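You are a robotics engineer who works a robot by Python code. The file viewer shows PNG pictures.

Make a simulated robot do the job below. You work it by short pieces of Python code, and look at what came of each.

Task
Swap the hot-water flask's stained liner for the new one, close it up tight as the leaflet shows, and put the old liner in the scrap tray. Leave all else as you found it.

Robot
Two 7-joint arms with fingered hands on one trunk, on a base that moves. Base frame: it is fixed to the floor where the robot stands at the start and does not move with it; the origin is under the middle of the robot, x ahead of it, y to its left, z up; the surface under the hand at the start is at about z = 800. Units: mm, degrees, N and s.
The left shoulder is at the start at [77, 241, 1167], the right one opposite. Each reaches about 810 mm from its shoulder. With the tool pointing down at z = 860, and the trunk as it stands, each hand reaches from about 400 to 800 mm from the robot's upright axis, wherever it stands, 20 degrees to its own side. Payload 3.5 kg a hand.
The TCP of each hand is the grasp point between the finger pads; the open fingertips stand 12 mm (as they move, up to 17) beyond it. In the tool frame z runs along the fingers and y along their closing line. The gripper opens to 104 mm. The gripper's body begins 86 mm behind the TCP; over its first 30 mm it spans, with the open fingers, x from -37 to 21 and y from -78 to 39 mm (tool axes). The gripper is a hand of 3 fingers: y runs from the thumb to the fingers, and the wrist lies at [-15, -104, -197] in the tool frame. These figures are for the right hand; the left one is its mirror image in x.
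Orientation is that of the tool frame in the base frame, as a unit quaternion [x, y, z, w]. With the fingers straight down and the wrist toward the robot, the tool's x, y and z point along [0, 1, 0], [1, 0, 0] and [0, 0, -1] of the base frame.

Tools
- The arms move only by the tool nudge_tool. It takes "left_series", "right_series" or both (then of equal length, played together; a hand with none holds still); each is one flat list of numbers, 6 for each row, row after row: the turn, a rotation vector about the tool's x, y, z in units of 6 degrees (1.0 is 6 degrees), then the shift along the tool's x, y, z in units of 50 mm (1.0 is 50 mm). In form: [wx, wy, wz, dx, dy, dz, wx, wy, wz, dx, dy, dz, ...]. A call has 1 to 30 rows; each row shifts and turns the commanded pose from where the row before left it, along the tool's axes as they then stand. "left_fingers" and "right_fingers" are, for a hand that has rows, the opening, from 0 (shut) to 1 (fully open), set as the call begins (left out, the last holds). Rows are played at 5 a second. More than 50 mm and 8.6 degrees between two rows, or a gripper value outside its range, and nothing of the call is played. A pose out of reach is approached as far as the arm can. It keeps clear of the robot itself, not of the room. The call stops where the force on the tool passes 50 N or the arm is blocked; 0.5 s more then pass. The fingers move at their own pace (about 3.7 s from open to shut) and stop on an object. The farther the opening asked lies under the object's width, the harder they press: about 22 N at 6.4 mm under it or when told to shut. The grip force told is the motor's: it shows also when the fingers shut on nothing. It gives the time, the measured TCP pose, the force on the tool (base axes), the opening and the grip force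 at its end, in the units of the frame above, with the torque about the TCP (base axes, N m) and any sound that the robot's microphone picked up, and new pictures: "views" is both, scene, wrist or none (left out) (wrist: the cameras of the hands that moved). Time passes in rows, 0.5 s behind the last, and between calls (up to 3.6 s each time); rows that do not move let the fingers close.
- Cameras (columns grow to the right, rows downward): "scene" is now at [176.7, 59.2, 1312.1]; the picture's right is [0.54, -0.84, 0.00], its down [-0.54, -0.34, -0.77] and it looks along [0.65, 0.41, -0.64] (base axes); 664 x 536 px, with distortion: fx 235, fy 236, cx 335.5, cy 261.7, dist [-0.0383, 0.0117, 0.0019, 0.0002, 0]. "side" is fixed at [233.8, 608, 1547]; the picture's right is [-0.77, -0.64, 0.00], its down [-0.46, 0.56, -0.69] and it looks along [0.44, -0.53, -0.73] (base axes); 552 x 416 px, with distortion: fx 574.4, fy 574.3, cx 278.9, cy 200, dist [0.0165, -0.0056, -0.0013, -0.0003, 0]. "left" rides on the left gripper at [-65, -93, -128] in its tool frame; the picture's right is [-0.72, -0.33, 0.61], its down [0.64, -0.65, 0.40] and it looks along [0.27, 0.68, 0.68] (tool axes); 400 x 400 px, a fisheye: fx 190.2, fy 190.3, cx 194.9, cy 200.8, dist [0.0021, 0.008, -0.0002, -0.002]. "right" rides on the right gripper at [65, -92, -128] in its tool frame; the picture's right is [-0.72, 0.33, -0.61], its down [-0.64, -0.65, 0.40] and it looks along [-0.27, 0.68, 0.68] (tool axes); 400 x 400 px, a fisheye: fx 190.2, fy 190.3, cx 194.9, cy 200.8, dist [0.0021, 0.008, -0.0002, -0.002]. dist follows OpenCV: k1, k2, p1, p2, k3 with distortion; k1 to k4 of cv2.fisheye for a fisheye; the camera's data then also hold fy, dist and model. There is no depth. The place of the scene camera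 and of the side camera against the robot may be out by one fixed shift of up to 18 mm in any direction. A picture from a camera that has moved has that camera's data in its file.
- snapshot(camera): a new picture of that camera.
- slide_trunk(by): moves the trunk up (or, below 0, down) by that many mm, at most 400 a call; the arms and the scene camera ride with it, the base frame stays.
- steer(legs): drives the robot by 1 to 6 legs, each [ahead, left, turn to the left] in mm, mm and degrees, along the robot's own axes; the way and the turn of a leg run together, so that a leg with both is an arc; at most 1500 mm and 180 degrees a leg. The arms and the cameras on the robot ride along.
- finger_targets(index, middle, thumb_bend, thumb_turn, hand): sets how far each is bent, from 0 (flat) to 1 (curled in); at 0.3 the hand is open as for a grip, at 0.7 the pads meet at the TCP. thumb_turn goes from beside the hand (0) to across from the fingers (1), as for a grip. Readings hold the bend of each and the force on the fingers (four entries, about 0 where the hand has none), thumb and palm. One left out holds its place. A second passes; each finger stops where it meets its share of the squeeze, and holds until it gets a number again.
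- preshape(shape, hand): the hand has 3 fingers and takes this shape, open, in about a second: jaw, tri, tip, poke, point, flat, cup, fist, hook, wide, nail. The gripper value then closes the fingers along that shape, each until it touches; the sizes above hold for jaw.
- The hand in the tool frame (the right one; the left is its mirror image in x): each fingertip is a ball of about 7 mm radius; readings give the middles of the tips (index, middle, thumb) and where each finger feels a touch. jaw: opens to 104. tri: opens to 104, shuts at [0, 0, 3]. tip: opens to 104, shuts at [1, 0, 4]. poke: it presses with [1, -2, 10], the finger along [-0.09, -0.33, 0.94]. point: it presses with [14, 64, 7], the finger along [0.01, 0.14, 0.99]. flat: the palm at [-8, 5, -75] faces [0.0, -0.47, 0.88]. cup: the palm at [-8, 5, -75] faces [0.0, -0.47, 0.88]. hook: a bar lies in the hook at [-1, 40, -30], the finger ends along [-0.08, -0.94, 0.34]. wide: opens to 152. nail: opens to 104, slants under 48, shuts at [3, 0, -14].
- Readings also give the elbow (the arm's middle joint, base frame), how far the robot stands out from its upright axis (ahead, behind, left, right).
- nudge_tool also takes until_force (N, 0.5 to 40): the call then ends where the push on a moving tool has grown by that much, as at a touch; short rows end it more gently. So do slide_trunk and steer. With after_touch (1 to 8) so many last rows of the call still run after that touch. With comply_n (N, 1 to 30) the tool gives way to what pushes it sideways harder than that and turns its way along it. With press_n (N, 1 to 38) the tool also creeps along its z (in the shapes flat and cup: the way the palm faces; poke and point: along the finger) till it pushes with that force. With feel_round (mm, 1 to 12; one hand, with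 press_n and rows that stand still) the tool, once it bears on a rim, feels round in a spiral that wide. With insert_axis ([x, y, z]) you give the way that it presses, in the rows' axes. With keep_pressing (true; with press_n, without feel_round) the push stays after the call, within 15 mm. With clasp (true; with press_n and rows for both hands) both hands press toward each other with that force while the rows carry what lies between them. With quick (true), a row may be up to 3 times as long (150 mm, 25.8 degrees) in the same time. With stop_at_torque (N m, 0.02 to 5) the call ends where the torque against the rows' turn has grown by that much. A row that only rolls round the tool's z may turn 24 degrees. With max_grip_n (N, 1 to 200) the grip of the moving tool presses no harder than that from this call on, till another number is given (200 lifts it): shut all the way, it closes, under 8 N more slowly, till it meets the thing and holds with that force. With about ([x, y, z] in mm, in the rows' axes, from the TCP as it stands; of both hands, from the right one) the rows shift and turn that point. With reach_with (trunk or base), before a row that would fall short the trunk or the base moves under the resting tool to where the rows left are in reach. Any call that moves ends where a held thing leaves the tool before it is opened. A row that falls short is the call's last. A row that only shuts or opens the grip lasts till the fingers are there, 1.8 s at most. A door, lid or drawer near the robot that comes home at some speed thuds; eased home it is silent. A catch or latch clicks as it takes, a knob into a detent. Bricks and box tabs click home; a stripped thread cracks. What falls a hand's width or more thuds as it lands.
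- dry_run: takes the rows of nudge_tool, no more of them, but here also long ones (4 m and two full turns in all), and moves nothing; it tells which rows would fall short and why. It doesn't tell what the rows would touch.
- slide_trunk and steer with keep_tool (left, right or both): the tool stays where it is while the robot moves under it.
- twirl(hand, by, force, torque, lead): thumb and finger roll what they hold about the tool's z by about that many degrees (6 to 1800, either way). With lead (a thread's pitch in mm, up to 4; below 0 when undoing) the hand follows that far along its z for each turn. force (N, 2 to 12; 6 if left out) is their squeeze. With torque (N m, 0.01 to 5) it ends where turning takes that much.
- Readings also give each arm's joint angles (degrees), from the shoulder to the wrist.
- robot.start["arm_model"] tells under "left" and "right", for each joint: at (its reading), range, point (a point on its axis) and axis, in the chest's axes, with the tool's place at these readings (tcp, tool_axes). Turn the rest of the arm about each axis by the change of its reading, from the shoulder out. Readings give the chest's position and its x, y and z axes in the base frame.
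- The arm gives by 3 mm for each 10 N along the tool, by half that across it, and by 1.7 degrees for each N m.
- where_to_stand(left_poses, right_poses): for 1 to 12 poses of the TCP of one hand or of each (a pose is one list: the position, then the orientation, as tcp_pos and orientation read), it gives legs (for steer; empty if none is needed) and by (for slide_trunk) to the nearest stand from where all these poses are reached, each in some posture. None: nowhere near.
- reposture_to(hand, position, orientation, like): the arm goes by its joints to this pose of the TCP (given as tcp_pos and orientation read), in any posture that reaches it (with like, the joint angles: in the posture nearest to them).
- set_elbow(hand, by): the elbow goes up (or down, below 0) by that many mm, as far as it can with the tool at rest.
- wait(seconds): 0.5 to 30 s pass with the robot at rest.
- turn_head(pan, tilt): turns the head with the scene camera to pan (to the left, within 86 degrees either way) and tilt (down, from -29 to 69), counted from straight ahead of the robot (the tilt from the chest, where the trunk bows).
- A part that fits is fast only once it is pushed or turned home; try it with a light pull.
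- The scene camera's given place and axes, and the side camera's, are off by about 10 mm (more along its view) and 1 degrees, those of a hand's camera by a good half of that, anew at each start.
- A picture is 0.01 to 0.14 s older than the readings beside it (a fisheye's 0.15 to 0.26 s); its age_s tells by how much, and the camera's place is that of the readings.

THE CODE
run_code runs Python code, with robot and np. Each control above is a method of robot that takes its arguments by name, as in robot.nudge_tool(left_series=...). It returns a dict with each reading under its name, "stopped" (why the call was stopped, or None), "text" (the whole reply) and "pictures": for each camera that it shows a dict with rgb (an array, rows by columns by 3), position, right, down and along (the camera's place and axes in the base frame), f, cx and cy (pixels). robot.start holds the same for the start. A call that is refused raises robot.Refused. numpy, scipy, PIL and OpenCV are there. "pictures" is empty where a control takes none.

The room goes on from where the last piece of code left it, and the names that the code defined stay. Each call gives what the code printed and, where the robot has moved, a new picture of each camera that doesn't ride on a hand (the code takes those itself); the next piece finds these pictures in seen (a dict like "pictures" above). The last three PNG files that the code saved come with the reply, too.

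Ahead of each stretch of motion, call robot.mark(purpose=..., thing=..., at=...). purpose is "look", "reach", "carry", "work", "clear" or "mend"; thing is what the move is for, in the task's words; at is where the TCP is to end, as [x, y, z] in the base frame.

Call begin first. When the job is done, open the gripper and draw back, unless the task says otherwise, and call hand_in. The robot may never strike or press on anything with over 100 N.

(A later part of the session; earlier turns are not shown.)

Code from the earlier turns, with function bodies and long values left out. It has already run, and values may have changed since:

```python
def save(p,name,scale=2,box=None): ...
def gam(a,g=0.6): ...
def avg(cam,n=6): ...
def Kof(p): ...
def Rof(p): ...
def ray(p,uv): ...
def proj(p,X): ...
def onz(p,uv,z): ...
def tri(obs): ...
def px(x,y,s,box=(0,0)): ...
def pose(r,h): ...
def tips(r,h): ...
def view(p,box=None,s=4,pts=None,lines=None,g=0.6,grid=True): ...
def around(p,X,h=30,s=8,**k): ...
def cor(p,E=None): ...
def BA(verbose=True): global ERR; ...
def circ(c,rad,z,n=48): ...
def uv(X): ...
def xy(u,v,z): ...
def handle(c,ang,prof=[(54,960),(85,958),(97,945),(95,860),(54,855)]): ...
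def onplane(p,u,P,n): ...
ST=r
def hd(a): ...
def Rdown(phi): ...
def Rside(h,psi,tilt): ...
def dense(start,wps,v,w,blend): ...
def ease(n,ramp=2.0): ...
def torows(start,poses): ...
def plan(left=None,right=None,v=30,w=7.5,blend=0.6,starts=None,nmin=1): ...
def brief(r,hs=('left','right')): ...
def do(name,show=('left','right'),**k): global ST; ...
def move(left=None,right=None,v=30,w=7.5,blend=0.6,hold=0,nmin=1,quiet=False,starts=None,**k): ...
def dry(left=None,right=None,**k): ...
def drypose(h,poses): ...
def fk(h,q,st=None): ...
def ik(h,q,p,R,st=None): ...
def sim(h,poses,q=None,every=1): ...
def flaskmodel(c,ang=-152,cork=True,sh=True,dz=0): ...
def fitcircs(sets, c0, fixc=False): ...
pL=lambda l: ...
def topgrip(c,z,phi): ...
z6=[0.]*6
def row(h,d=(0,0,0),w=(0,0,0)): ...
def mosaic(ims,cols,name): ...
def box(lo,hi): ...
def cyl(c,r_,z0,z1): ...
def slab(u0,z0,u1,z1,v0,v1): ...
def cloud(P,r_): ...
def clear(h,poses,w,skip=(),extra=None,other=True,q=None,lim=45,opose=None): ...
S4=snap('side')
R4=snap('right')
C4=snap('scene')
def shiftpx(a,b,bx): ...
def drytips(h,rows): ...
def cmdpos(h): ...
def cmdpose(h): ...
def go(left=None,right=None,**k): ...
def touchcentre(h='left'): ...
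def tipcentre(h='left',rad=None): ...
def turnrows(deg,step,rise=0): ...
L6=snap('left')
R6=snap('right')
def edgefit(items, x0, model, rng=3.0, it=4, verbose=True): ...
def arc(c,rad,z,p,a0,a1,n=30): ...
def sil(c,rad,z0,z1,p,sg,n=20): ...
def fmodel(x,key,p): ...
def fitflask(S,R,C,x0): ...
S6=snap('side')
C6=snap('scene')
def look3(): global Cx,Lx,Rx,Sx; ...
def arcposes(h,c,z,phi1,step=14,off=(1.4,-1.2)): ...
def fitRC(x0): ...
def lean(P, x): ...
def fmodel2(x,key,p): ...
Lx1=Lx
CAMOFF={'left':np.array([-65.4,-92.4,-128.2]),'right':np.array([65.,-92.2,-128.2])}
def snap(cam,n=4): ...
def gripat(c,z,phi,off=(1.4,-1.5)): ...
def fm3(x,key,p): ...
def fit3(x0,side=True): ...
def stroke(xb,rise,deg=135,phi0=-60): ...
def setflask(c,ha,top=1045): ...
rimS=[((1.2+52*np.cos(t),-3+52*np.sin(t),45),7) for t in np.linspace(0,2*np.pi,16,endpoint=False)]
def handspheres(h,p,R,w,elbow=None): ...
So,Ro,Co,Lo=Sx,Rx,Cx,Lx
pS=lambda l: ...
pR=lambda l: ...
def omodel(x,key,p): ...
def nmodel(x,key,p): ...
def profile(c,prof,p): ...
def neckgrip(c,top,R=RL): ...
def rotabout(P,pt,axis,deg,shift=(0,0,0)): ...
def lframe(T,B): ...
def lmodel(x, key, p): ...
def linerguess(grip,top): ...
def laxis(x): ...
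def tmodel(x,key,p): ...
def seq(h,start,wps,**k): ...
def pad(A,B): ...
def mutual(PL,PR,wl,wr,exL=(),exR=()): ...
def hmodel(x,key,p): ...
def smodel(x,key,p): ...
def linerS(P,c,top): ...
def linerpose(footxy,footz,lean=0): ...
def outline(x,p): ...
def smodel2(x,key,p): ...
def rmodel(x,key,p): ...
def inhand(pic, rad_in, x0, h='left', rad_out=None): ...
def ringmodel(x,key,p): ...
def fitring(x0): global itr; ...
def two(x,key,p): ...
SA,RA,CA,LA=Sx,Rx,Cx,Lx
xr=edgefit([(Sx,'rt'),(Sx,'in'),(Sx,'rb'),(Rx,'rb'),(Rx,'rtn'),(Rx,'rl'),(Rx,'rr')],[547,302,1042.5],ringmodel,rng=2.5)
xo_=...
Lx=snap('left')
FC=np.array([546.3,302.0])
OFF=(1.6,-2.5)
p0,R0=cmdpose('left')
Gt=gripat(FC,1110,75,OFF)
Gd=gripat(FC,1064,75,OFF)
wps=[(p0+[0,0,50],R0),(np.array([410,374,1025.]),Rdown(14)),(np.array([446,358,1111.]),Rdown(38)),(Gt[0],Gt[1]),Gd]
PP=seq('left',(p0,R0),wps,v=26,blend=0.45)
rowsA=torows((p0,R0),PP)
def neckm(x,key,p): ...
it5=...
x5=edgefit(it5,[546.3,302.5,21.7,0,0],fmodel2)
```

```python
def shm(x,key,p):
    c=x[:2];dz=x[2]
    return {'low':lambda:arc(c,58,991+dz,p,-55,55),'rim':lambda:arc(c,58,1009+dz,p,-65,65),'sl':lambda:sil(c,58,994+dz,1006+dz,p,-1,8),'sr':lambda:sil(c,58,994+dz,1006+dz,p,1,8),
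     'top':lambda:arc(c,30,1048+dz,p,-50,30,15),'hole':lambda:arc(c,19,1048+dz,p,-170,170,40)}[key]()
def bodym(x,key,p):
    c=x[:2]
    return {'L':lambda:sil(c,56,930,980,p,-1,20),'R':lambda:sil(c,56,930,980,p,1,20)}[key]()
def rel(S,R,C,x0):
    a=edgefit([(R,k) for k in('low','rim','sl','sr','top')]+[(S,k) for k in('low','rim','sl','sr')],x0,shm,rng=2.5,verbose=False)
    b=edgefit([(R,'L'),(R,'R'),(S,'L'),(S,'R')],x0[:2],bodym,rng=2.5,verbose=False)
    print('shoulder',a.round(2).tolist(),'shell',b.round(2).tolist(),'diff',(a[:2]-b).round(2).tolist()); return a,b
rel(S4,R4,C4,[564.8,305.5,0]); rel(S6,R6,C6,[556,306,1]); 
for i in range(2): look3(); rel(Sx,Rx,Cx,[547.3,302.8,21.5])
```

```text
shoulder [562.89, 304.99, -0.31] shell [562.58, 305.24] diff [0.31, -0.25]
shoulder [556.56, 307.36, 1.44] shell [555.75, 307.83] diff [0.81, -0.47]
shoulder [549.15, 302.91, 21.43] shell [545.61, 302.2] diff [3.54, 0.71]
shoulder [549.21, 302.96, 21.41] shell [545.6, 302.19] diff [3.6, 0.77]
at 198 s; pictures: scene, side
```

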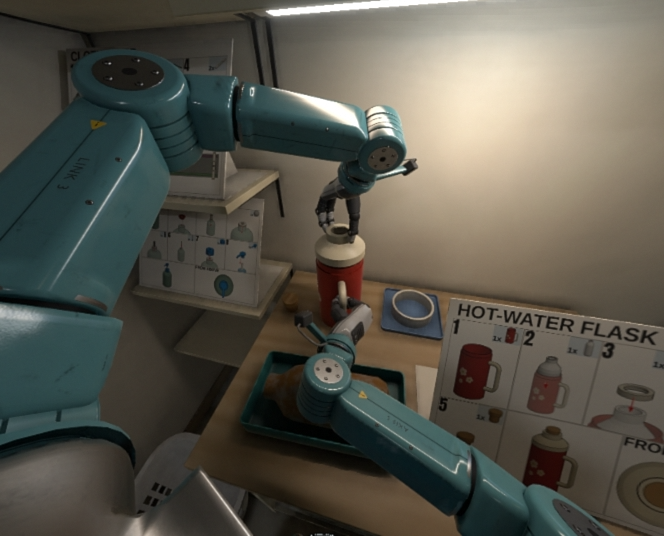

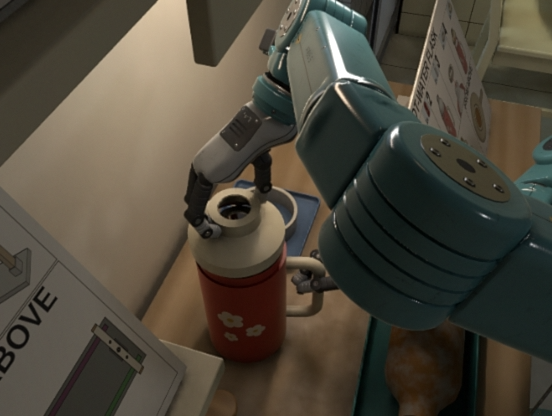

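```python
from scipy.spatial.transform import Rotation as Rot_
def shm5(x,key,p):
    c=x[:2];dz=x[2]
    if key=='cl': P=sil(c,30,1035+dz,1046+dz,p,-1,8)
    elif key=='cr': P=sil(c,30,1035+dz,1046+dz,p,1,8)
    elif key=='far': P=arc(c,30,1048+dz,p,150,250,16)
    else: P=shm(x,key,p)
    o=np.array([c[0],c[1],991+dz]); return o+(P-o)@Rot_.from_rotvec(np.radians([x[3],x[4],0])).as_matrix().T
def rel5(S,R,C,x0,extraS=('hole','far')):
    its=[(R,k) for k in('low','rim','sl','sr','top')]+[(S,k) for k in('low','rim','sl','sr')+extraS]+[(C,k) for k in ('sl','sr','low')]
    a=edgefit(its,list(x0)+[0,0],shm5,rng=2.5,verbose=False)
    b=edgefit([(R,'L'),(R,'R'),(S,'L'),(S,'R'),(C,'L'),(C,'R')],x0[:2],bodym,rng=2.5,verbose=False)
    print('shoulder',a.round(2).tolist(),'shell',b.round(2).tolist(),'diff',(a[:2]-b).round(2).tolist()); return a,b
rel5(S4,R4,C4,[563,305,0]); rel5(S6,R6,C6,[556,307,1])
a,b=rel5(Sx,Rx,Cx,[548.5,302.8,21.5])
mosaic([view(cor(Rx),(50,100,180,230),5,lines=[shm5(a,k,Rx) for k in('low','rim','sl','sr','top')]+[bodym(b,k,Rx) for k in 'LR']),view(cor(Sx),(175,180,305,310),5,lines=[shm5(a,k,Sx) for k in('low','rim','sl','sr','hole','far')]+[bodym(b,k,Sx) for k in 'LR']),view(cor(Cx),(305,215,375,290),8.5,lines=[shm5(a,k,Cx) for k in('low','sl','sr','hole')]+[bodym(b,k,Cx) for k in 'LR'])],3,'a.png')
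```

```text
shoulder [562.99, 305.09, -0.22, 0.01, -0.16] shell [562.41, 305.31] diff [0.58, -0.22]
shoulder [556.6, 307.65, 1.94, 0.32, -0.56] shell [555.73, 307.89] diff [0.87, -0.23]
shoulder [549.37, 303.5, 22.17, 0.23, -0.9] shell [545.57, 302.24] diff [3.8, 1.26]
at 198 s; pictures: a.png
```

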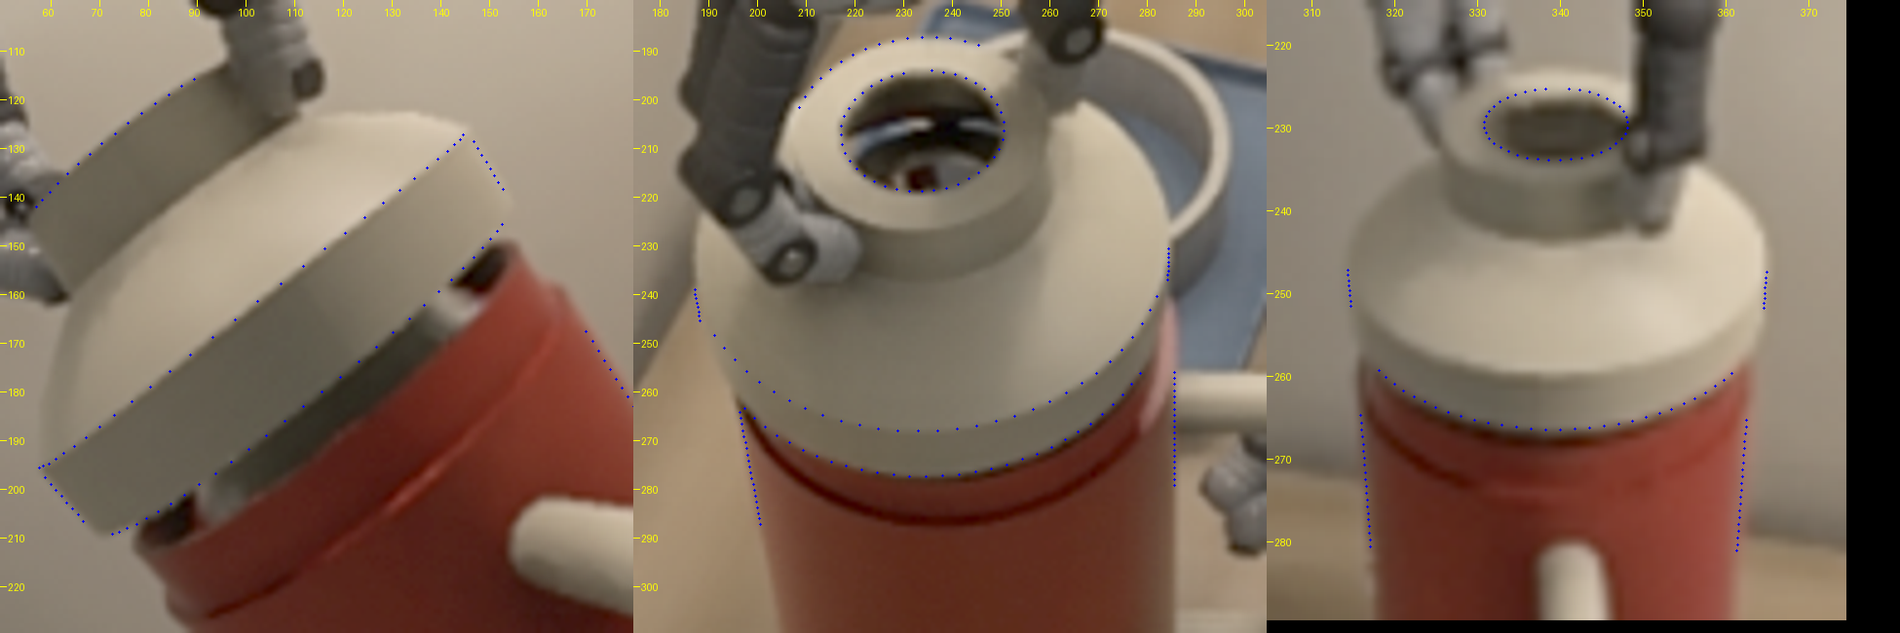

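```python
rows=row('left',(-1.6,-0.7,-1.5))+row('left',(-1.5,-0.6,-2))+row('left',(0,0,-2))*2+row('left',(0,0,-1.5))*8
do('nudge_tool',left_series=rows,until_force=3.5)
look3(); print(cmdpos('left'),tipcentre()); z=ST['left_tcp_pos'][2]
a,b=rel5(Sx,Rx,Cx,[546.3,302.2,z-1042.3])
mosaic([view(Rx,(50,100,180,230),5),view(Sx,(175,180,305,310),5),view(Lx,(140,170,320,350),3.3)],3,'a.png')
```

```text
t 200.4 stopped: stopped in row 8 (left hand): the force on the tool changed by as much as was asked; the commanded pose now lies on the row's line, as far along as the tool got chest [57.1, -0.3, 1168.7]
  * left_touch : [[-4.0, 28.1, 3.5], [9.2, 27.1, 5.2], [0.1, -31.6, 3.7]]
  * right_touch : [[7.4, 8.3, -24.2], None, [0.0, -7.8, -21.1]]
  * left joints allow a turn about the tool's z of : [200.0, -10.0]
  * stopped in row 8 (left hand) : the force on the tool changed by as much as was asked; the commanded pose now lies on the row's line, as far along as the tool got
  left [ 546.   302.3 1054.6] y [0.26, 0.966, 0.003] z [-0.003, 0.004, -1.0] F [0.4, 0.1, 0.6] T [0.02, 0.03, 0.0] w 49.5 gf 21.9
     q [-46.6, 145.3, 56.7, 94.1, 86.6, -98.6, 124.1] elb [302.5, 393.0, 1301.2] ff [15.1, 9.6, 0.0, 0.0, 21.6, 0.1] tips [[-5.6, 32.3, 4.2], [10.9, 30.3, 4.2], [0.3, -36.2, 3.3]]
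  right [478.1 259.8 931.4] y [0.837, -0.547, -0.006] z [0.51, 0.785, -0.353] F [0.1, 0.1, -0.4] T [0.02, 0.01, -0.01] w 0.0 gf 9.1
     q [56.4, -17.6, -87.8, 78.7, -24.8, -77.4, 157.5] elb [279.5, -122.1, 978.8] ff [5.2, 0.0, 0.0, 0.0, 5.1, 0.0] tips [[6.2, 4.1, 3.5], [-10.7, 4.0, 1.8], [0.3, -5.4, 3.9]]
[ 545.6  302.2 1055.3] (array([ 543.9,  300.3, 1050.8]), array([ 1.5, -2.5,  3.8]))
shoulder [546.67, 301.39, 13.13, 0.36, -2.07] shell [545.68, 302.2] diff [1.0, -0.81]
at 200 s; pictures: scene, side, a.png
```

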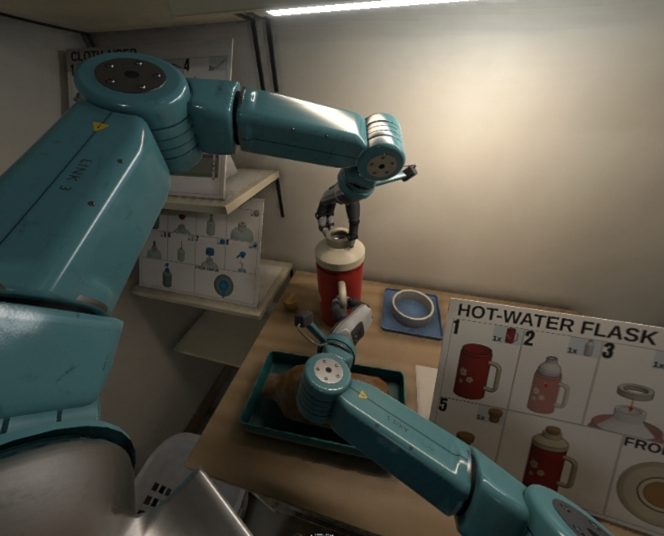

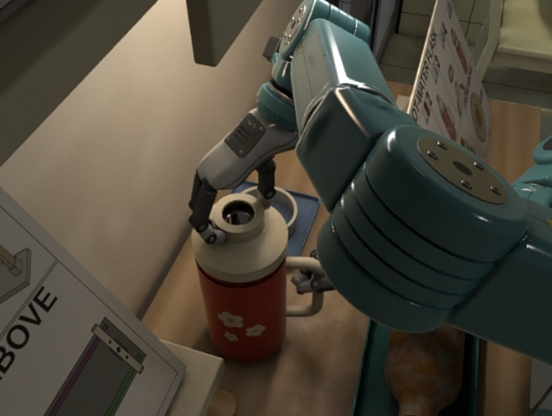

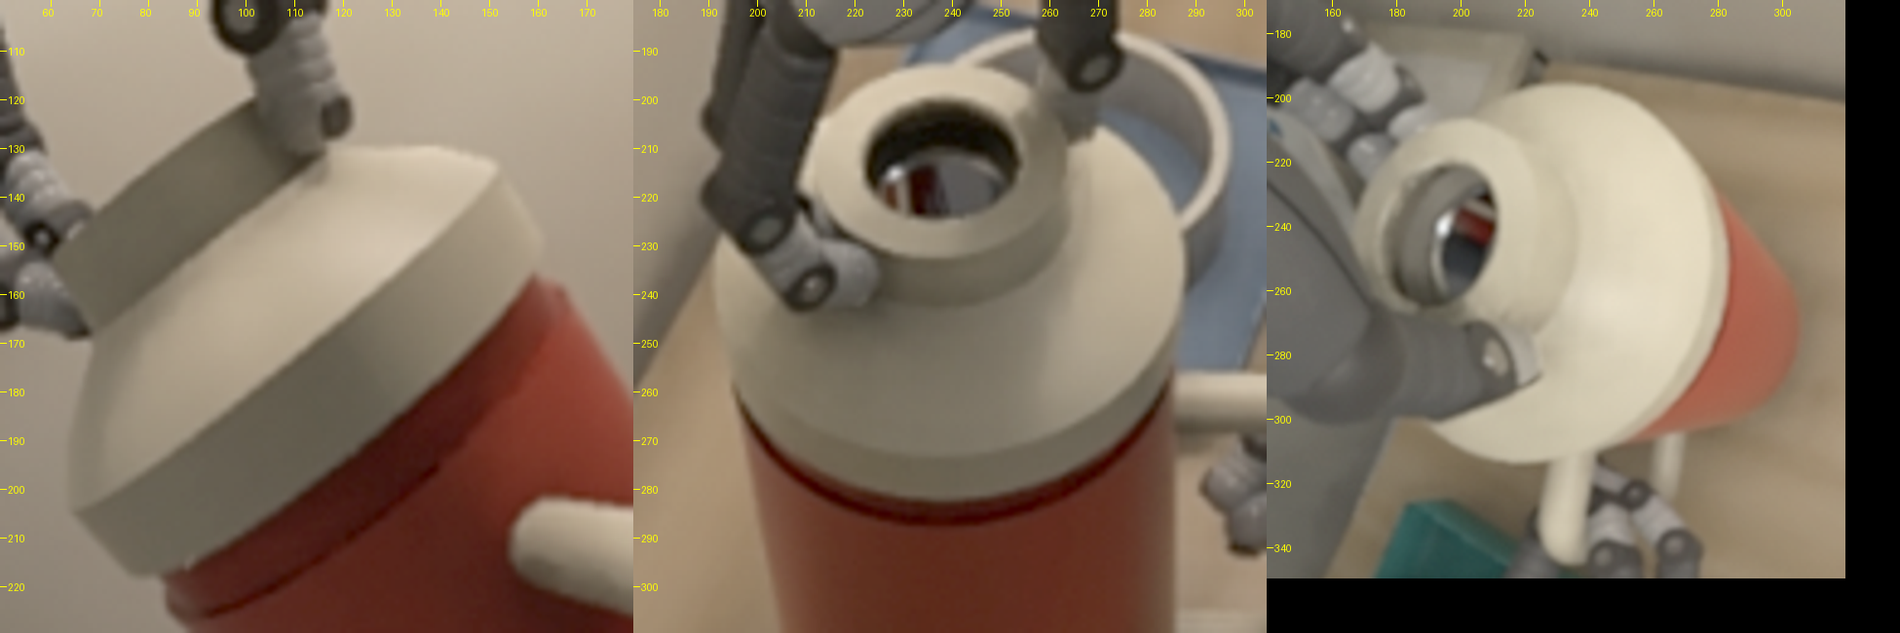

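```python
robot.mark(purpose='work',thing='shoulder (screw-on top) of the flask',at=[547.3,303.1,1050])
rows=row('left',(0.9,0.5,0))+row('left',(0.8,0.4,-0.3))+row('left',(0,0,-1.0))*8
do('nudge_tool',left_series=rows,until_force=4)
look3(); print(cmdpos('left'),tipcentre()); z=ST['left_tcp_pos'][2]
a,b=rel5(Sx,Rx,Cx,[546.3,302.2,z-1042.0])
mosaic([view(Rx,(50,100,180,230),5),view(Sx,(175,180,305,310),5),view(Lx,(140,170,320,350),3.3)],3,'a.png')
```

```text
t 201.9 stopped: stopped in row 5 (left hand): the force on the tool changed by as much as was asked; the commanded pose now lies on the row's line, as far along as the tool got chest [57.1, -0.3, 1168.7]
  * left_touch : [[-3.2, 28.2, 4.2], [9.3, 27.3, 3.7], [1.5, -31.9, 2.7]]
  * right_touch : [[7.5, 7.8, -23.5], None, [0.1, -7.5, -21.7]]
  * left joints allow a turn about the tool's z of : [190.0, -10.0]
  * stopped in row 5 (left hand) : the force on the tool changed by as much as was asked; the commanded pose now lies on the row's line, as far along as the tool got
  left [ 546.6  303.2 1054.1] y [0.26, 0.966, 0.003] z [-0.003, 0.004, -1.0] F [-0.3, 1.1, 0.5] T [0.09, -0.02, -0.01] w 49.1 gf 21.9
     q [-46.6, 145.4, 56.6, 93.8, 86.6, -98.4, 123.9] elb [302.6, 392.5, 1298.8] ff [15.0, 9.4, 0.0, 0.0, 21.6, 0.0] tips [[-5.6, 32.3, 4.2], [10.9, 30.3, 4.2], [0.3, -36.2, 3.3]]
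  right [478.  259.8 931.5] y [0.837, -0.547, -0.006] z [0.51, 0.785, -0.353] F [0.8, 0.2, -0.4] T [0.05, 0.0, -0.02] w 0.0 gf 8.9
     q [56.4, -17.6, -87.8, 78.7, -24.8, -77.3, 157.5] elb [279.5, -122.1, 978.8] ff [5.2, 0.0, 0.1, 0.0, 5.1, 0.1] tips [[6.2, 4.1, 3.5], [-10.7, 4.0, 1.8], [0.3, -5.4, 3.9]]
[ 547.3  303.2 1055.1] (array([ 544.5,  301.2, 1050.3]), array([ 1.5, -2.5,  3.8]))
shoulder [547.45, 301.62, 12.75, 0.3, -1.92] shell [545.77, 302.12] diff [1.68, -0.5]
at 202 s; pictures: scene, side, a.png
```

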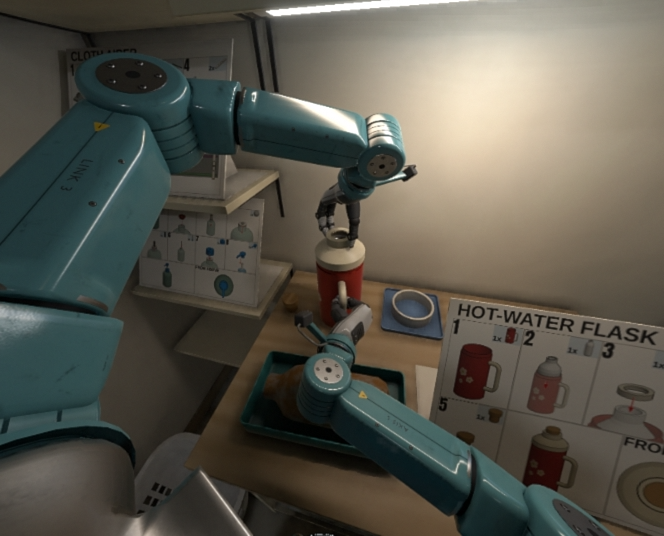

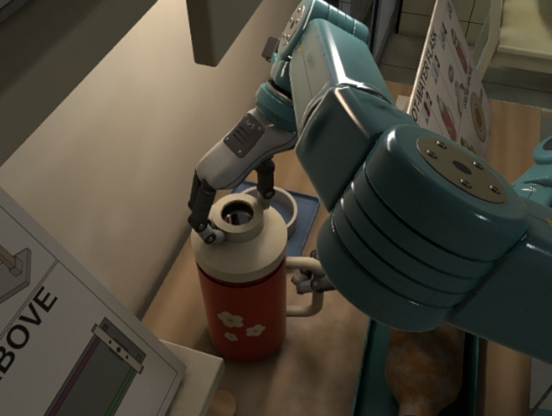

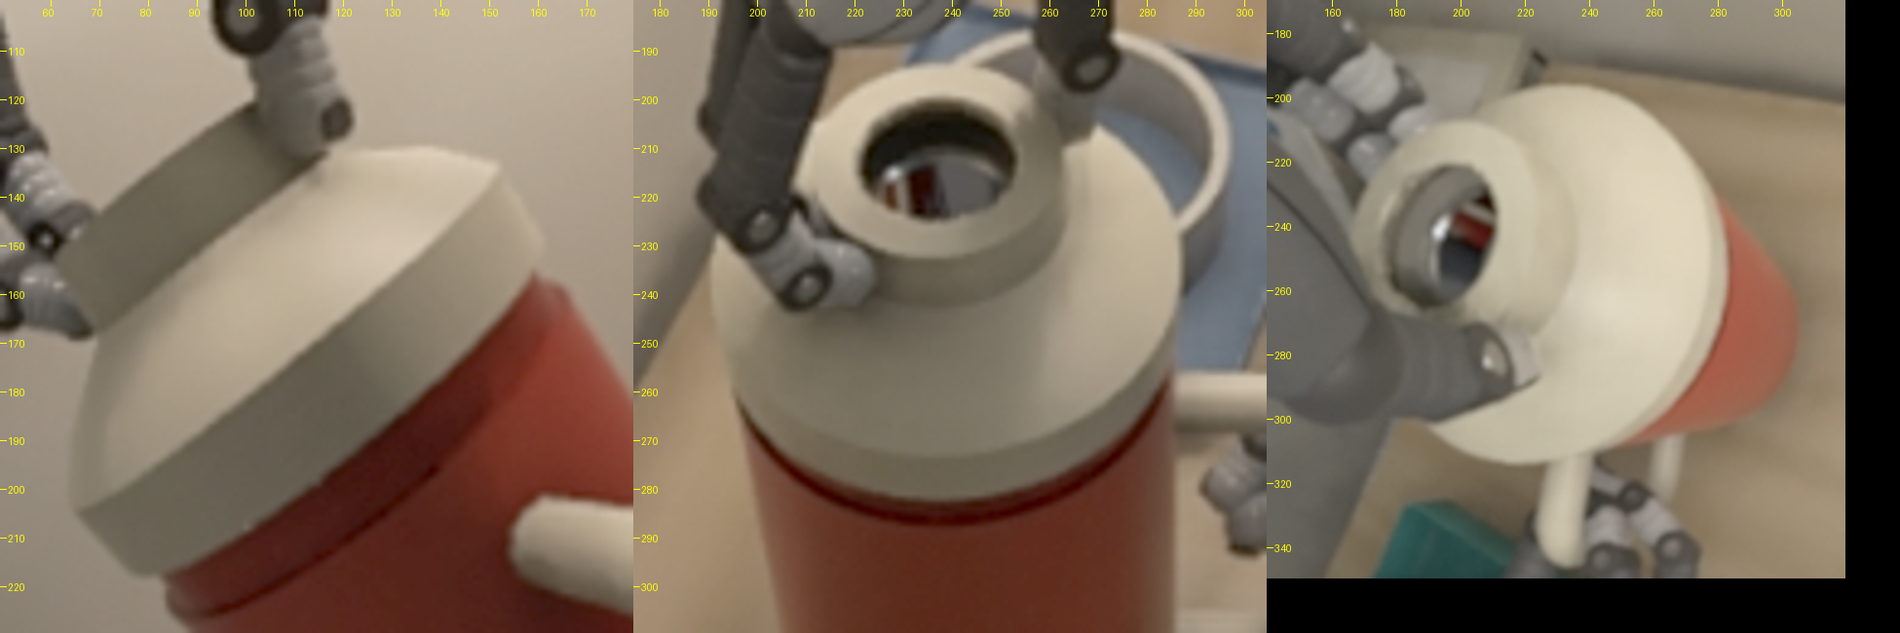

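```python
def avg(cam,n=4):
    ps=[snap(cam) for i in range(n)]; q=dict(ps[0]); q['rgb']=np.mean([p['rgb'].astype(float) for p in ps],0).round().astype(np.uint8); return q
Sx,Rx,Cx,Lx=[avg(c) for c in('side','right','scene','left')]
def inh5(pic,x0,h='left',draw=False):
    P,R=pose(pic['st'],h); q=dict(pic); q['position']=P+R@CAMOFF[h]
    def m(x,k,p):
        r_,z_,a0,a1={'hole':(19,0,-175,175),'col':(30,0,110,250),'rim':(58,39,95,290),'low':(58,57,175,265)}[k]
        t=np.radians(np.linspace(a0,a1,40)); X=np.stack([r_*np.cos(t),r_*np.sin(t),np.full(40,z_)],1)
        X=X@Rot_.from_rotvec(np.radians([x[3],x[4],0])).as_matrix().T+x[:3]
        return P+X@R.T
    ks=('hole','col','rim','low'); x=edgefit([(q,k) for k in ks],x0,m,rng=3)
    return x,view(cor(q),(150,180,310,330),6,lines=[m(x,k,q) for k in ks])
xa,ia=inh5(L6,[2.5,-4,-4.5,0,0]); xb,ib=inh5(Lx,[2,-4,-6.5,0,0]); xc,ic=inh5(Lx1,[-1,-4,-4.5,0,0])
for p in (L6,Lx,Lx1): print(pose(p['st'],'left')[1][2].round(4).tolist())
mosaic([ia,ib],2,'a.png')
mosaic([view(Rx,(60,190,110,240),12,g=0.45),view(Rx,(135,125,185,175),12,g=0.45),view(Cx,(308,235,372,285),10,g=0.45)],3,'b.png')
```

```text
Traceback (most recent call last):
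  File "code34", line 4, in snap
    p=avg(cam,n); p['cam']=cam; p['st']=ST
  File "code96", line 2, in avg
    ps=[snap(cam) for i in range(n)]; q=dict(ps[0]); q['rgb']=np.mean([p['rgb'].astype(float) for p in ps],0).round().astype(np.uint8); return q
        ~~~~^^^^^
  File "code34", line 4, in snap
    p=avg(cam,n); p['cam']=cam; p['st']=ST
  File "code96", line 2, in avg
    ps=[snap(cam) for i in range(n)]; q=dict(ps[0]); q['rgb']=np.mean([p['rgb'].astype(float) for p in ps],0).round().astype(np.uint8); return q
        ~~~~^^^^^
RecursionError: maximum recursion depth exceeded
at 202 s; pictures: none, as the robot has not moved
```

```python
import linecache
def avg(cam,n=6):
    ps=[robot.snapshot(camera=cam)['pictures'][cam] for i in range(n)]
    p=dict(ps[0]); p['rgb']=np.mean([q['rgb'].astype(float) for q in ps],axis=0).round().astype(np.uint8)
    return p
look3()
def inh5(pic,x0,h='left',draw=False):
    P,R=pose(pic['st'],h); q=dict(pic); q['position']=P+R@CAMOFF[h]
    def m(x,k,p):
        r_,z_,a0,a1={'hole':(19,0,-175,175),'col':(30,0,110,250),'rim':(58,39,110,280),'low':(58,57,185,255)}[k]
        t=np.radians(np.linspace(a0,a1,40)); X=np.stack([r_*np.cos(t),r_*np.sin(t),np.full(40,z_)],1)
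        X=X@Rot_.from_rotvec(np.radians([x[3],x[4],0])).as_matrix().T+x[:3]
        return P+X@R.T
    ks=('hole','col','rim','low'); x=edgefit([(q,k) for k in ks],x0,m,rng=2.5)
    return x,view(cor(q),(150,180,310,330),5.8,lines=[m(x,k,q) for k in ks])
xa,ia=inh5(L6,[2.5,-4,-4.5,0,0]); xb,ib=inh5(Lx,[2,-4,-6.5,0,0]); xc,ic=inh5(Lx1,[-1,-4,-4.5,0,0])
for p in (L6,Lx,Lx1): print(pose(p['st'],'left')[1][2].round(4).tolist())
mosaic([ia,ib],2,'a.png')
mosaic([view(Rx,(60,190,110,240),12,g=0.45),view(Rx,(135,125,185,175),12,g=0.45),view(Cx,(308,235,372,285),10,g=0.45)],3,'b.png')
```

```text
fit [3.28, -2.56, -4.88, 0.25, -0.11] med 0.19 n 151
fit [2.52, -2.61, -5.53, 0.4, -1.68] med 0.2 n 143
fit [-3.11, -3.09, -5.39, -0.35, -0.01] med 0.2 n 145
[-0.002, 0.0003, -1.0]
[0.0045, 0.0034, -1.0]
[-0.001, 0.0039, -1.0]
at 202 s; pictures: scene, side, a.png, b.png
```

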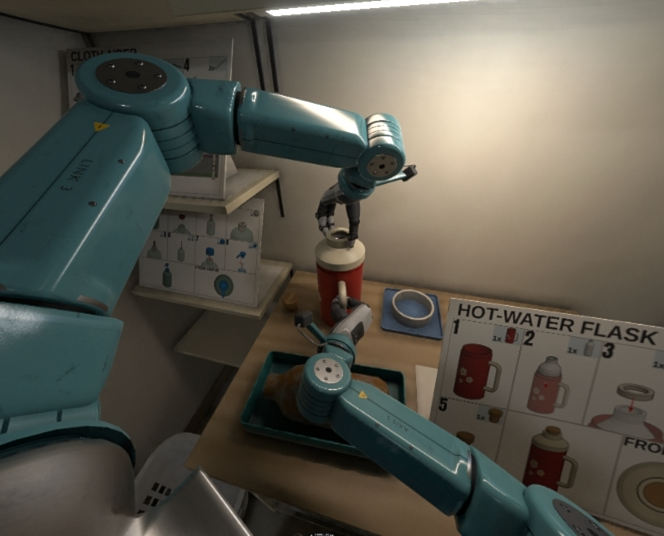

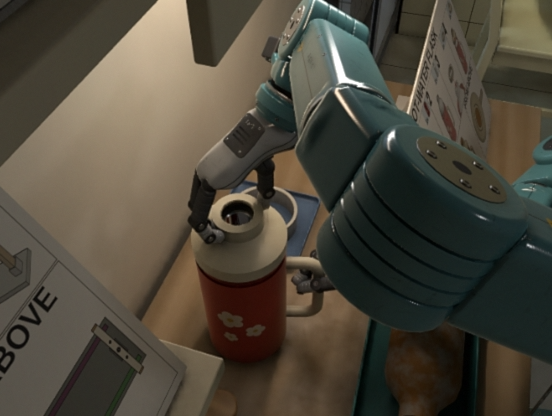

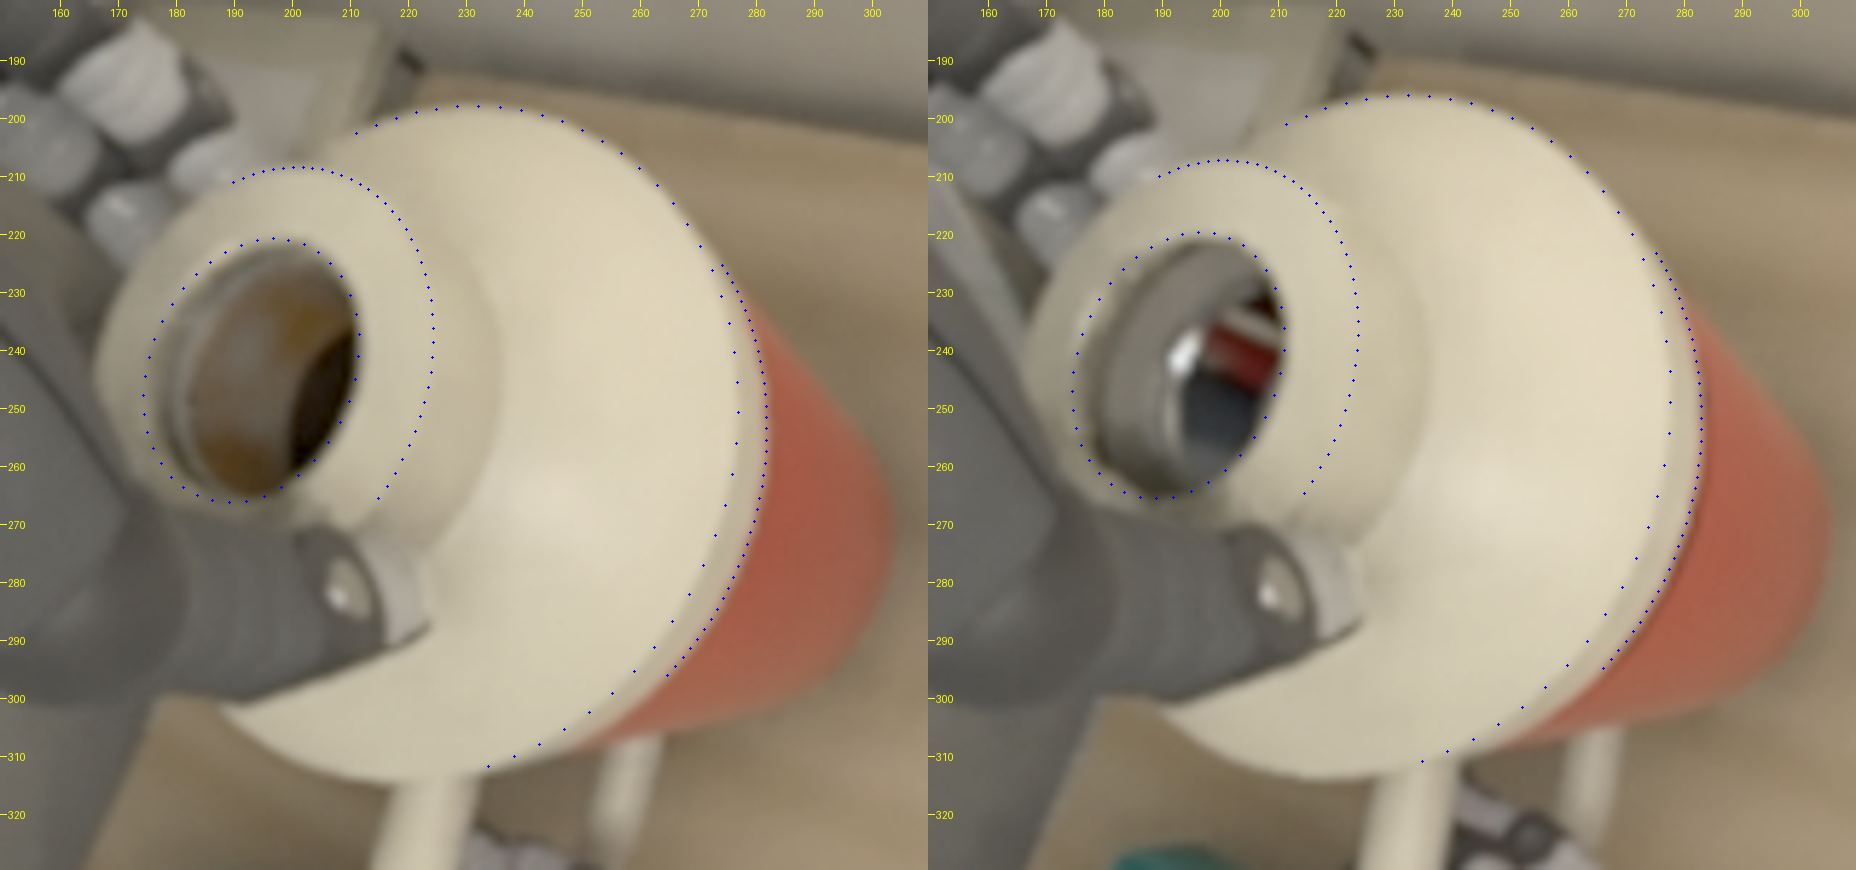

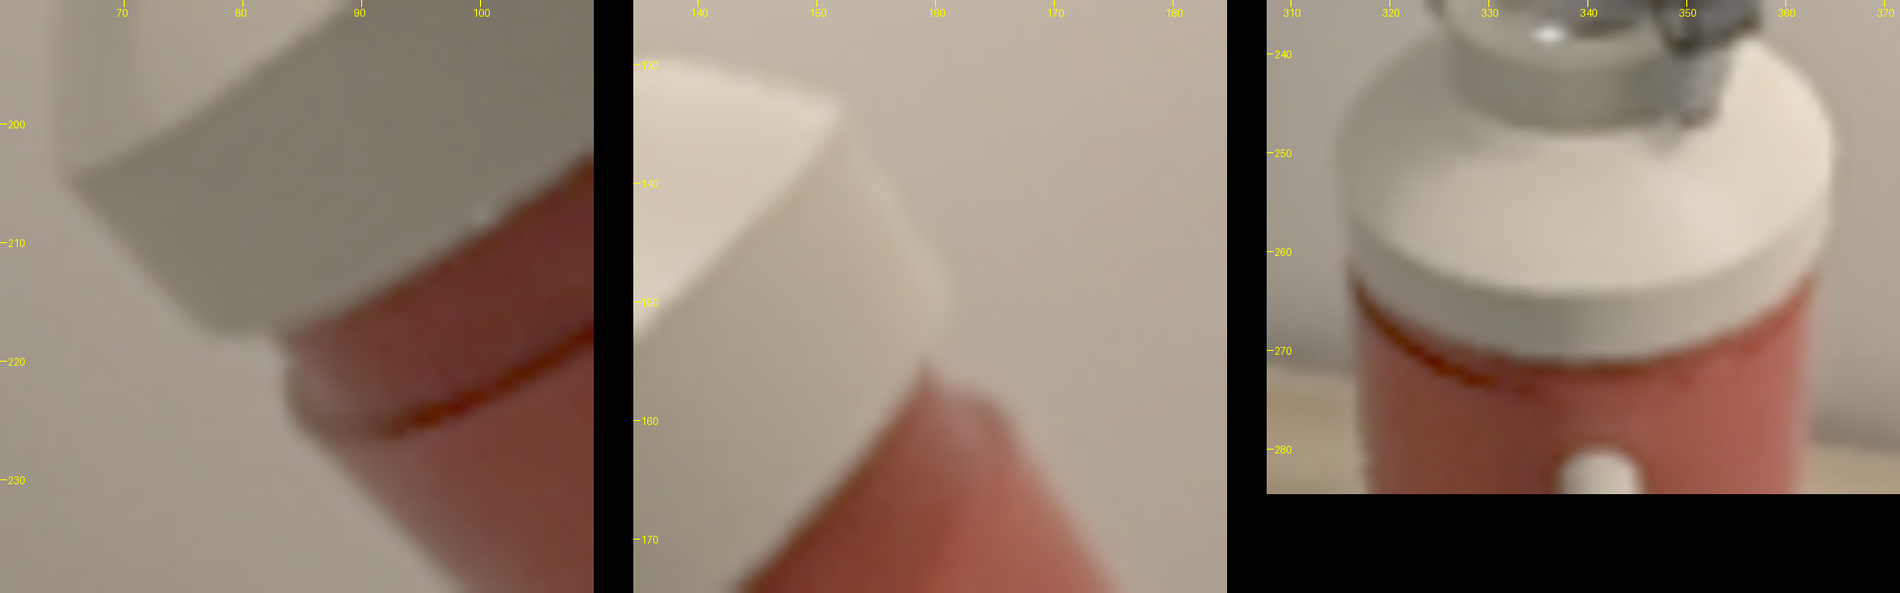

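```python
print('old shell',edgefit([(Ro,'L'),(Ro,'R'),(So,'L'),(So,'R'),(Co,'L'),(Co,'R')],[547.5,305.5],bodym,rng=3,verbose=False),'old ring',xo_)
print('new shell',edgefit([(RA,'L'),(RA,'R'),(SA,'L'),(SA,'R'),(CA,'L'),(CA,'R')],[545.7,302.2],bodym,rng=3,verbose=False),'new ring',xr)
rc=np.array([547.13,301.32]); t=np.radians(np.arange(0,360,6)); ringin=np.c_[rc[0]+17.7*np.cos(t),rc[1]+17.7*np.sin(t),np.full(len(t),1043.1)]
mosaic([view(cor(SA),(215,195,260,240),14,g=0.4,lines=[ringin]),view(cor(Sx),(215,195,260,240),14,g=0.4,lines=[ringin]),view(cor(Lx),(168,215,218,270),11.5,g=0.5,lines=[ringin,shm5(a,'hole',Lx)])],3,'a.png')
```

```text
old shell [545.8 305. ] old ring [ 548.   305.1 1042.3]
new shell [545.6 302.3] new ring [ 547.1  301.3 1043.1]
at 202 s; pictures: a.png
```

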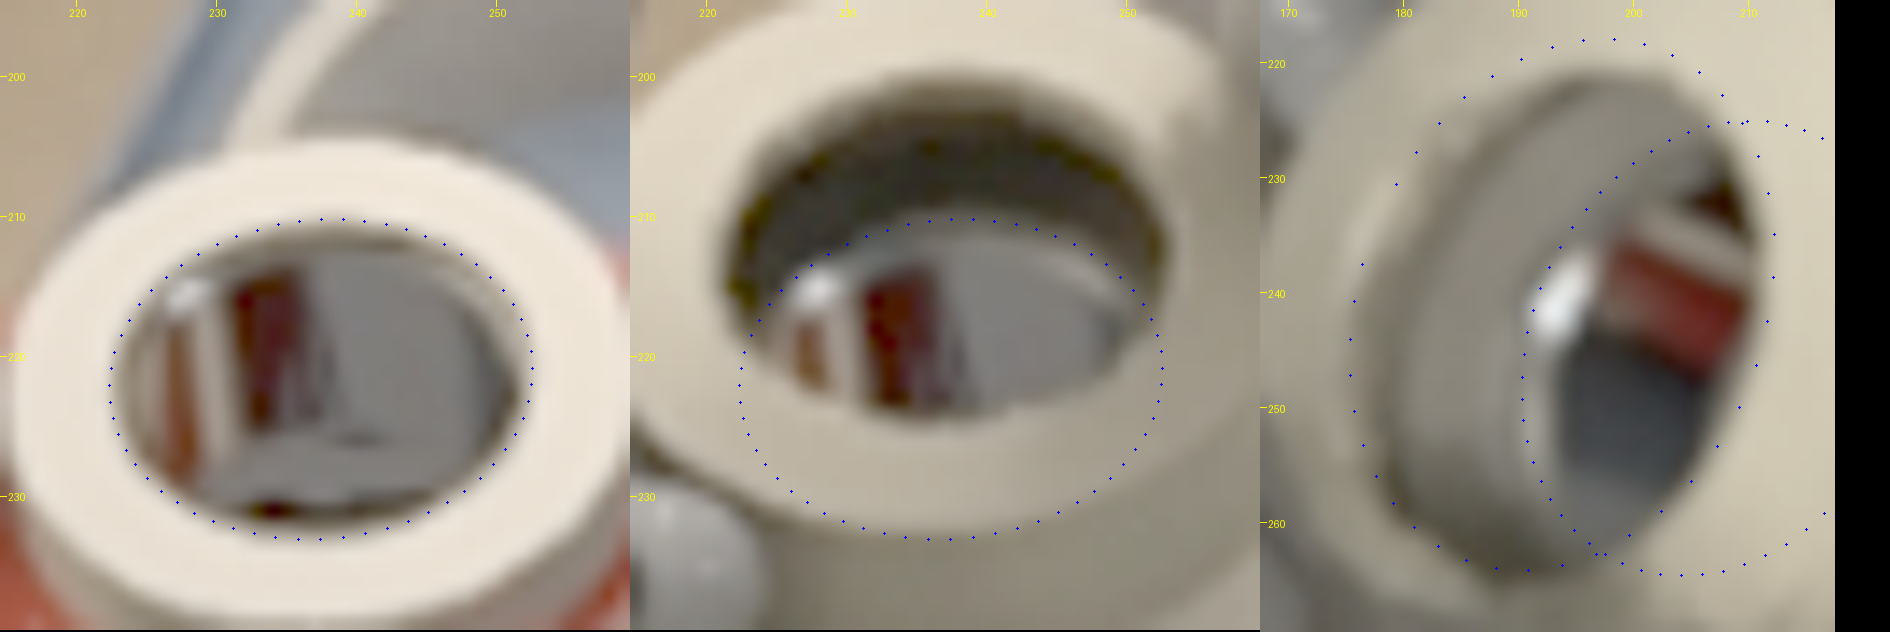

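```python
p0,R0=cmdpose('left'); piv=p0+R0@np.array([0,-2.9,51.])
Pp=[]
for s in (0.5,1.0):
    Q=Rot_.from_rotvec(np.radians([-0.25*s,1.5*s,0])).as_matrix(); Pp.append((piv+Q@(p0-piv)+s*np.array([0.1,0.1,-0.3]),Q@R0))
for i in range(1,10): Pp.append((Pp[1][0]+[0,0,-1.0*i],Pp[1][1]))
print(Pp[1][0]-p0)
do('nudge_tool',left_series=torows((p0,R0),Pp),until_force=5)
look3(); print(cmdpos('left'),tipcentre()); z=ST['left_tcp_pos'][2]
a,b=rel5(Sx,Rx,Cx,[546.6,302,z-1041.7]); xb,ib=inh5(Lx,[2,-3,-5.5,0,-1])
mosaic([view(Rx,(50,100,180,230),5),view(Sx,(175,180,305,310),5),view(Lx,(140,170,320,350),3.3)],3,'a.png')
```

```text
[ 1.4  0.3 -0.3]
t 204.7 stopped: stopped in row 11 (left hand): the force on the tool changed by as much as was asked; the commanded pose now lies on the row's line, as far along as the tool got chest [57.1, -0.3, 1168.7]
  * left_touch : [[-3.6, 28.0, 3.4], [8.7, 26.8, 3.4], [1.5, -32.7, 3.1]]
  * right_touch : [[6.8, 8.1, -23.6], None, [0.6, -6.6, -20.2]]
  * left joints allow a turn about the tool's z of : [190.0, -10.0]
  * stopped in row 11 (left hand) : the force on the tool changed by as much as was asked; the commanded pose now lies on the row's line, as far along as the tool got
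  left [ 548.6  304.2 1049.5] y [0.26, 0.966, -0.0] z [-0.018, 0.004, -1.0] F [-0.6, -0.5, 0.6] T [0.09, -0.03, 0.02] w 49.1 gf 22.0
     q [-47.4, 146.1, 56.2, 92.6, 87.0, -98.3, 123.1] elb [304.7, 390.5, 1297.8] ff [15.0, 9.0, 0.0, 0.0, 21.9, 0.0] tips [[-5.6, 32.3, 4.2], [10.9, 30.3, 4.2], [0.9, -36.7, 3.1]]
  right [478.1 259.9 931.5] y [0.837, -0.547, -0.006] z [0.51, 0.785, -0.353] F [-0.1, 0.2, 0.5] T [0.0, 0.02, 0.01] w 0.0 gf 9.3
     q [56.4, -17.6, -87.8, 78.6, -24.8, -77.3, 157.5] elb [279.5, -122.1, 978.8] ff [5.1, 0.0, 0.0, 0.0, 5.1, 0.1] tips [[6.2, 4.1, 3.5], [-10.7, 4.0, 1.8], [0.3, -5.4, 3.9]]
[ 548.6  303.5 1049.8] (array([ 546.1,  302.1, 1045.9]), array([ 1.8, -2.7,  3.7]))
shoulder [547.61, 301.64, 7.53, 0.42, -0.99] shell [546.24, 301.83] diff [1.37, -0.19]
fit [3.72, -2.86, -6.18, -0.0, -1.4] med 0.19 n 147
at 205 s; pictures: scene, side, a.png
```

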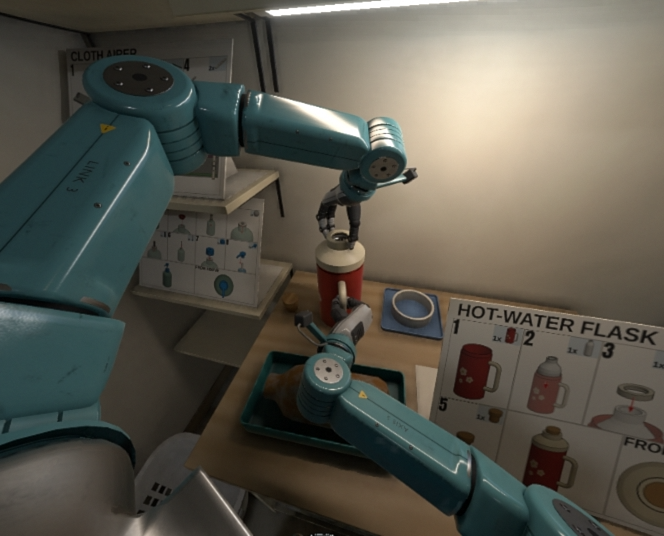

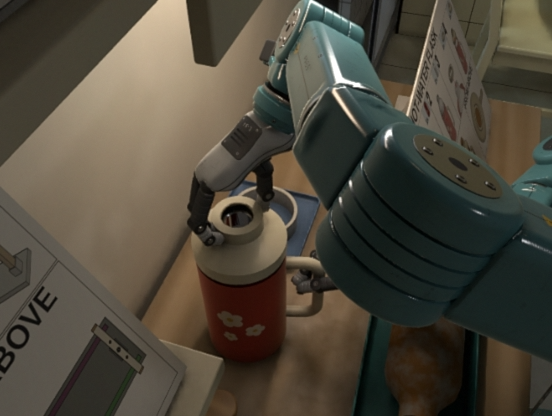

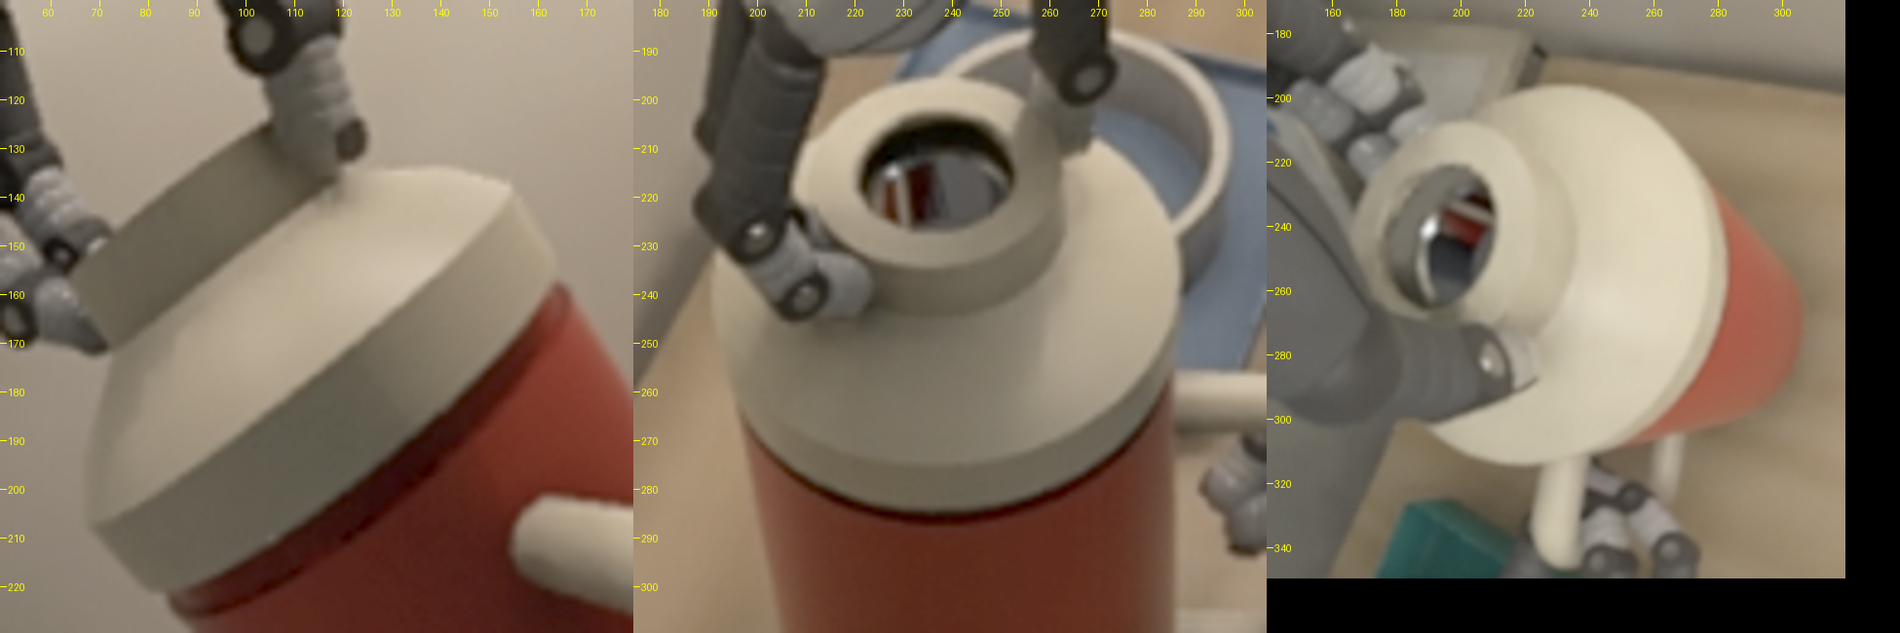

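```python
def vturn(deg,step=8.4,sink=0):
    n=1
    while ease(n,1.5)[1]*step<abs(deg): n+=1
    s=np.diff(np.r_[0,ease(n,1.5)[0]]); ax=cmdpose('left')[1].T@np.array([0,0,-1.])
    return [float(x) for k in s for x in (*(ax*deg*k/6),*(ax*sink*k/50))]
rows=vturn(135,8.4,1.3); print(len(rows)//6, cmdpose('left')[1][:,2].round(4).tolist())
robot.mark(purpose='work',thing='shoulder (screw-on top) of the flask',at=[546,298.5,1048])
do('nudge_tool',left_series=rows+z6*2,about=[2.1,-3.0,3.7],press_n=3.5,stop_at_torque=0.4)
look3(); print(cmdpos('left'),tipcentre()); z=ST['left_tcp_pos'][2]
a,b=rel5(Sx,Rx,Cx,[546.6,302,z-1041.7],extraS=('hole',)); xb,ib=inh5(Lx,[2,-3,-5.5,0,-1])
mosaic([view(Rx,(50,100,180,230),5),view(Sx,(175,180,335,340),4),view(Lx,(140,170,320,350),3.3)],3,'a.png')
```

```text
18 [-0.0259, -0.0038, -0.9997]
t 208.8 stopped: None chest [57.1, -0.4, 1168.8]
  * left_mean force : [2.37, 0.64, 3.2]
  * left_touch : [[-5.6, 27.8, 4.3], [8.4, 28.4, 5.5], [0.6, -32.1, 3.2]]
  * right_mean force : [-0.64, -0.08, 0.15]
  * right_touch : [[6.9, 8.1, -25.3], None, [-0.1, -6.6, -22.5]]
  * left joints allow a turn about the tool's z of : [60.0, -150.0]
  left [ 545.7  296.9 1049.4] y [0.504, -0.864, -0.0] z [0.025, 0.015, -1.0] F [1.7, 0.4, 4.3] T [-0.1, -0.07, 0.03] w 48.9 gf 22.1
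     q [-54.2, 120.5, 67.1, 87.8, 124.6, -60.2, -40.3] elb [238.7, 489.0, 1234.5] ff [14.5, 9.8, 0.1, 0.1, 22.0, 0.1] tips [[-6.3, 30.9, 3.9], [12.4, 31.3, 3.7], [0.9, -36.7, 3.1]]
  right [477.8 259.8 931.7] y [0.837, -0.547, -0.006] z [0.51, 0.785, -0.353] F [-0.9, 0.6, -0.6] T [0.04, -0.01, -0.04] w 0.0 gf 8.8
     q [56.4, -17.6, -87.8, 78.7, -24.9, -77.4, 157.5] elb [279.5, -122.1, 978.8] ff [2.3, 0.1, 0.0, 0.1, 3.0, 0.0] tips [[6.4, 3.2, 4.2], [-10.7, 4.0, 1.8], [0.3, -5.4, 3.9]]
[ 545.4  297.2 1046.5] (array([ 546.1,  300.4, 1046. ]), array([ 2. , -2.8,  3.5]))
shoulder [546.62, 298.61, 6.28, 0.41, -1.3] shell [548.0, 300.96] diff [-1.38, -2.35]
fit [3.04, -3.54, -7.22, -0.7, -1.35] med 0.18 n 144
at 209 s; pictures: scene, side, a.png
```

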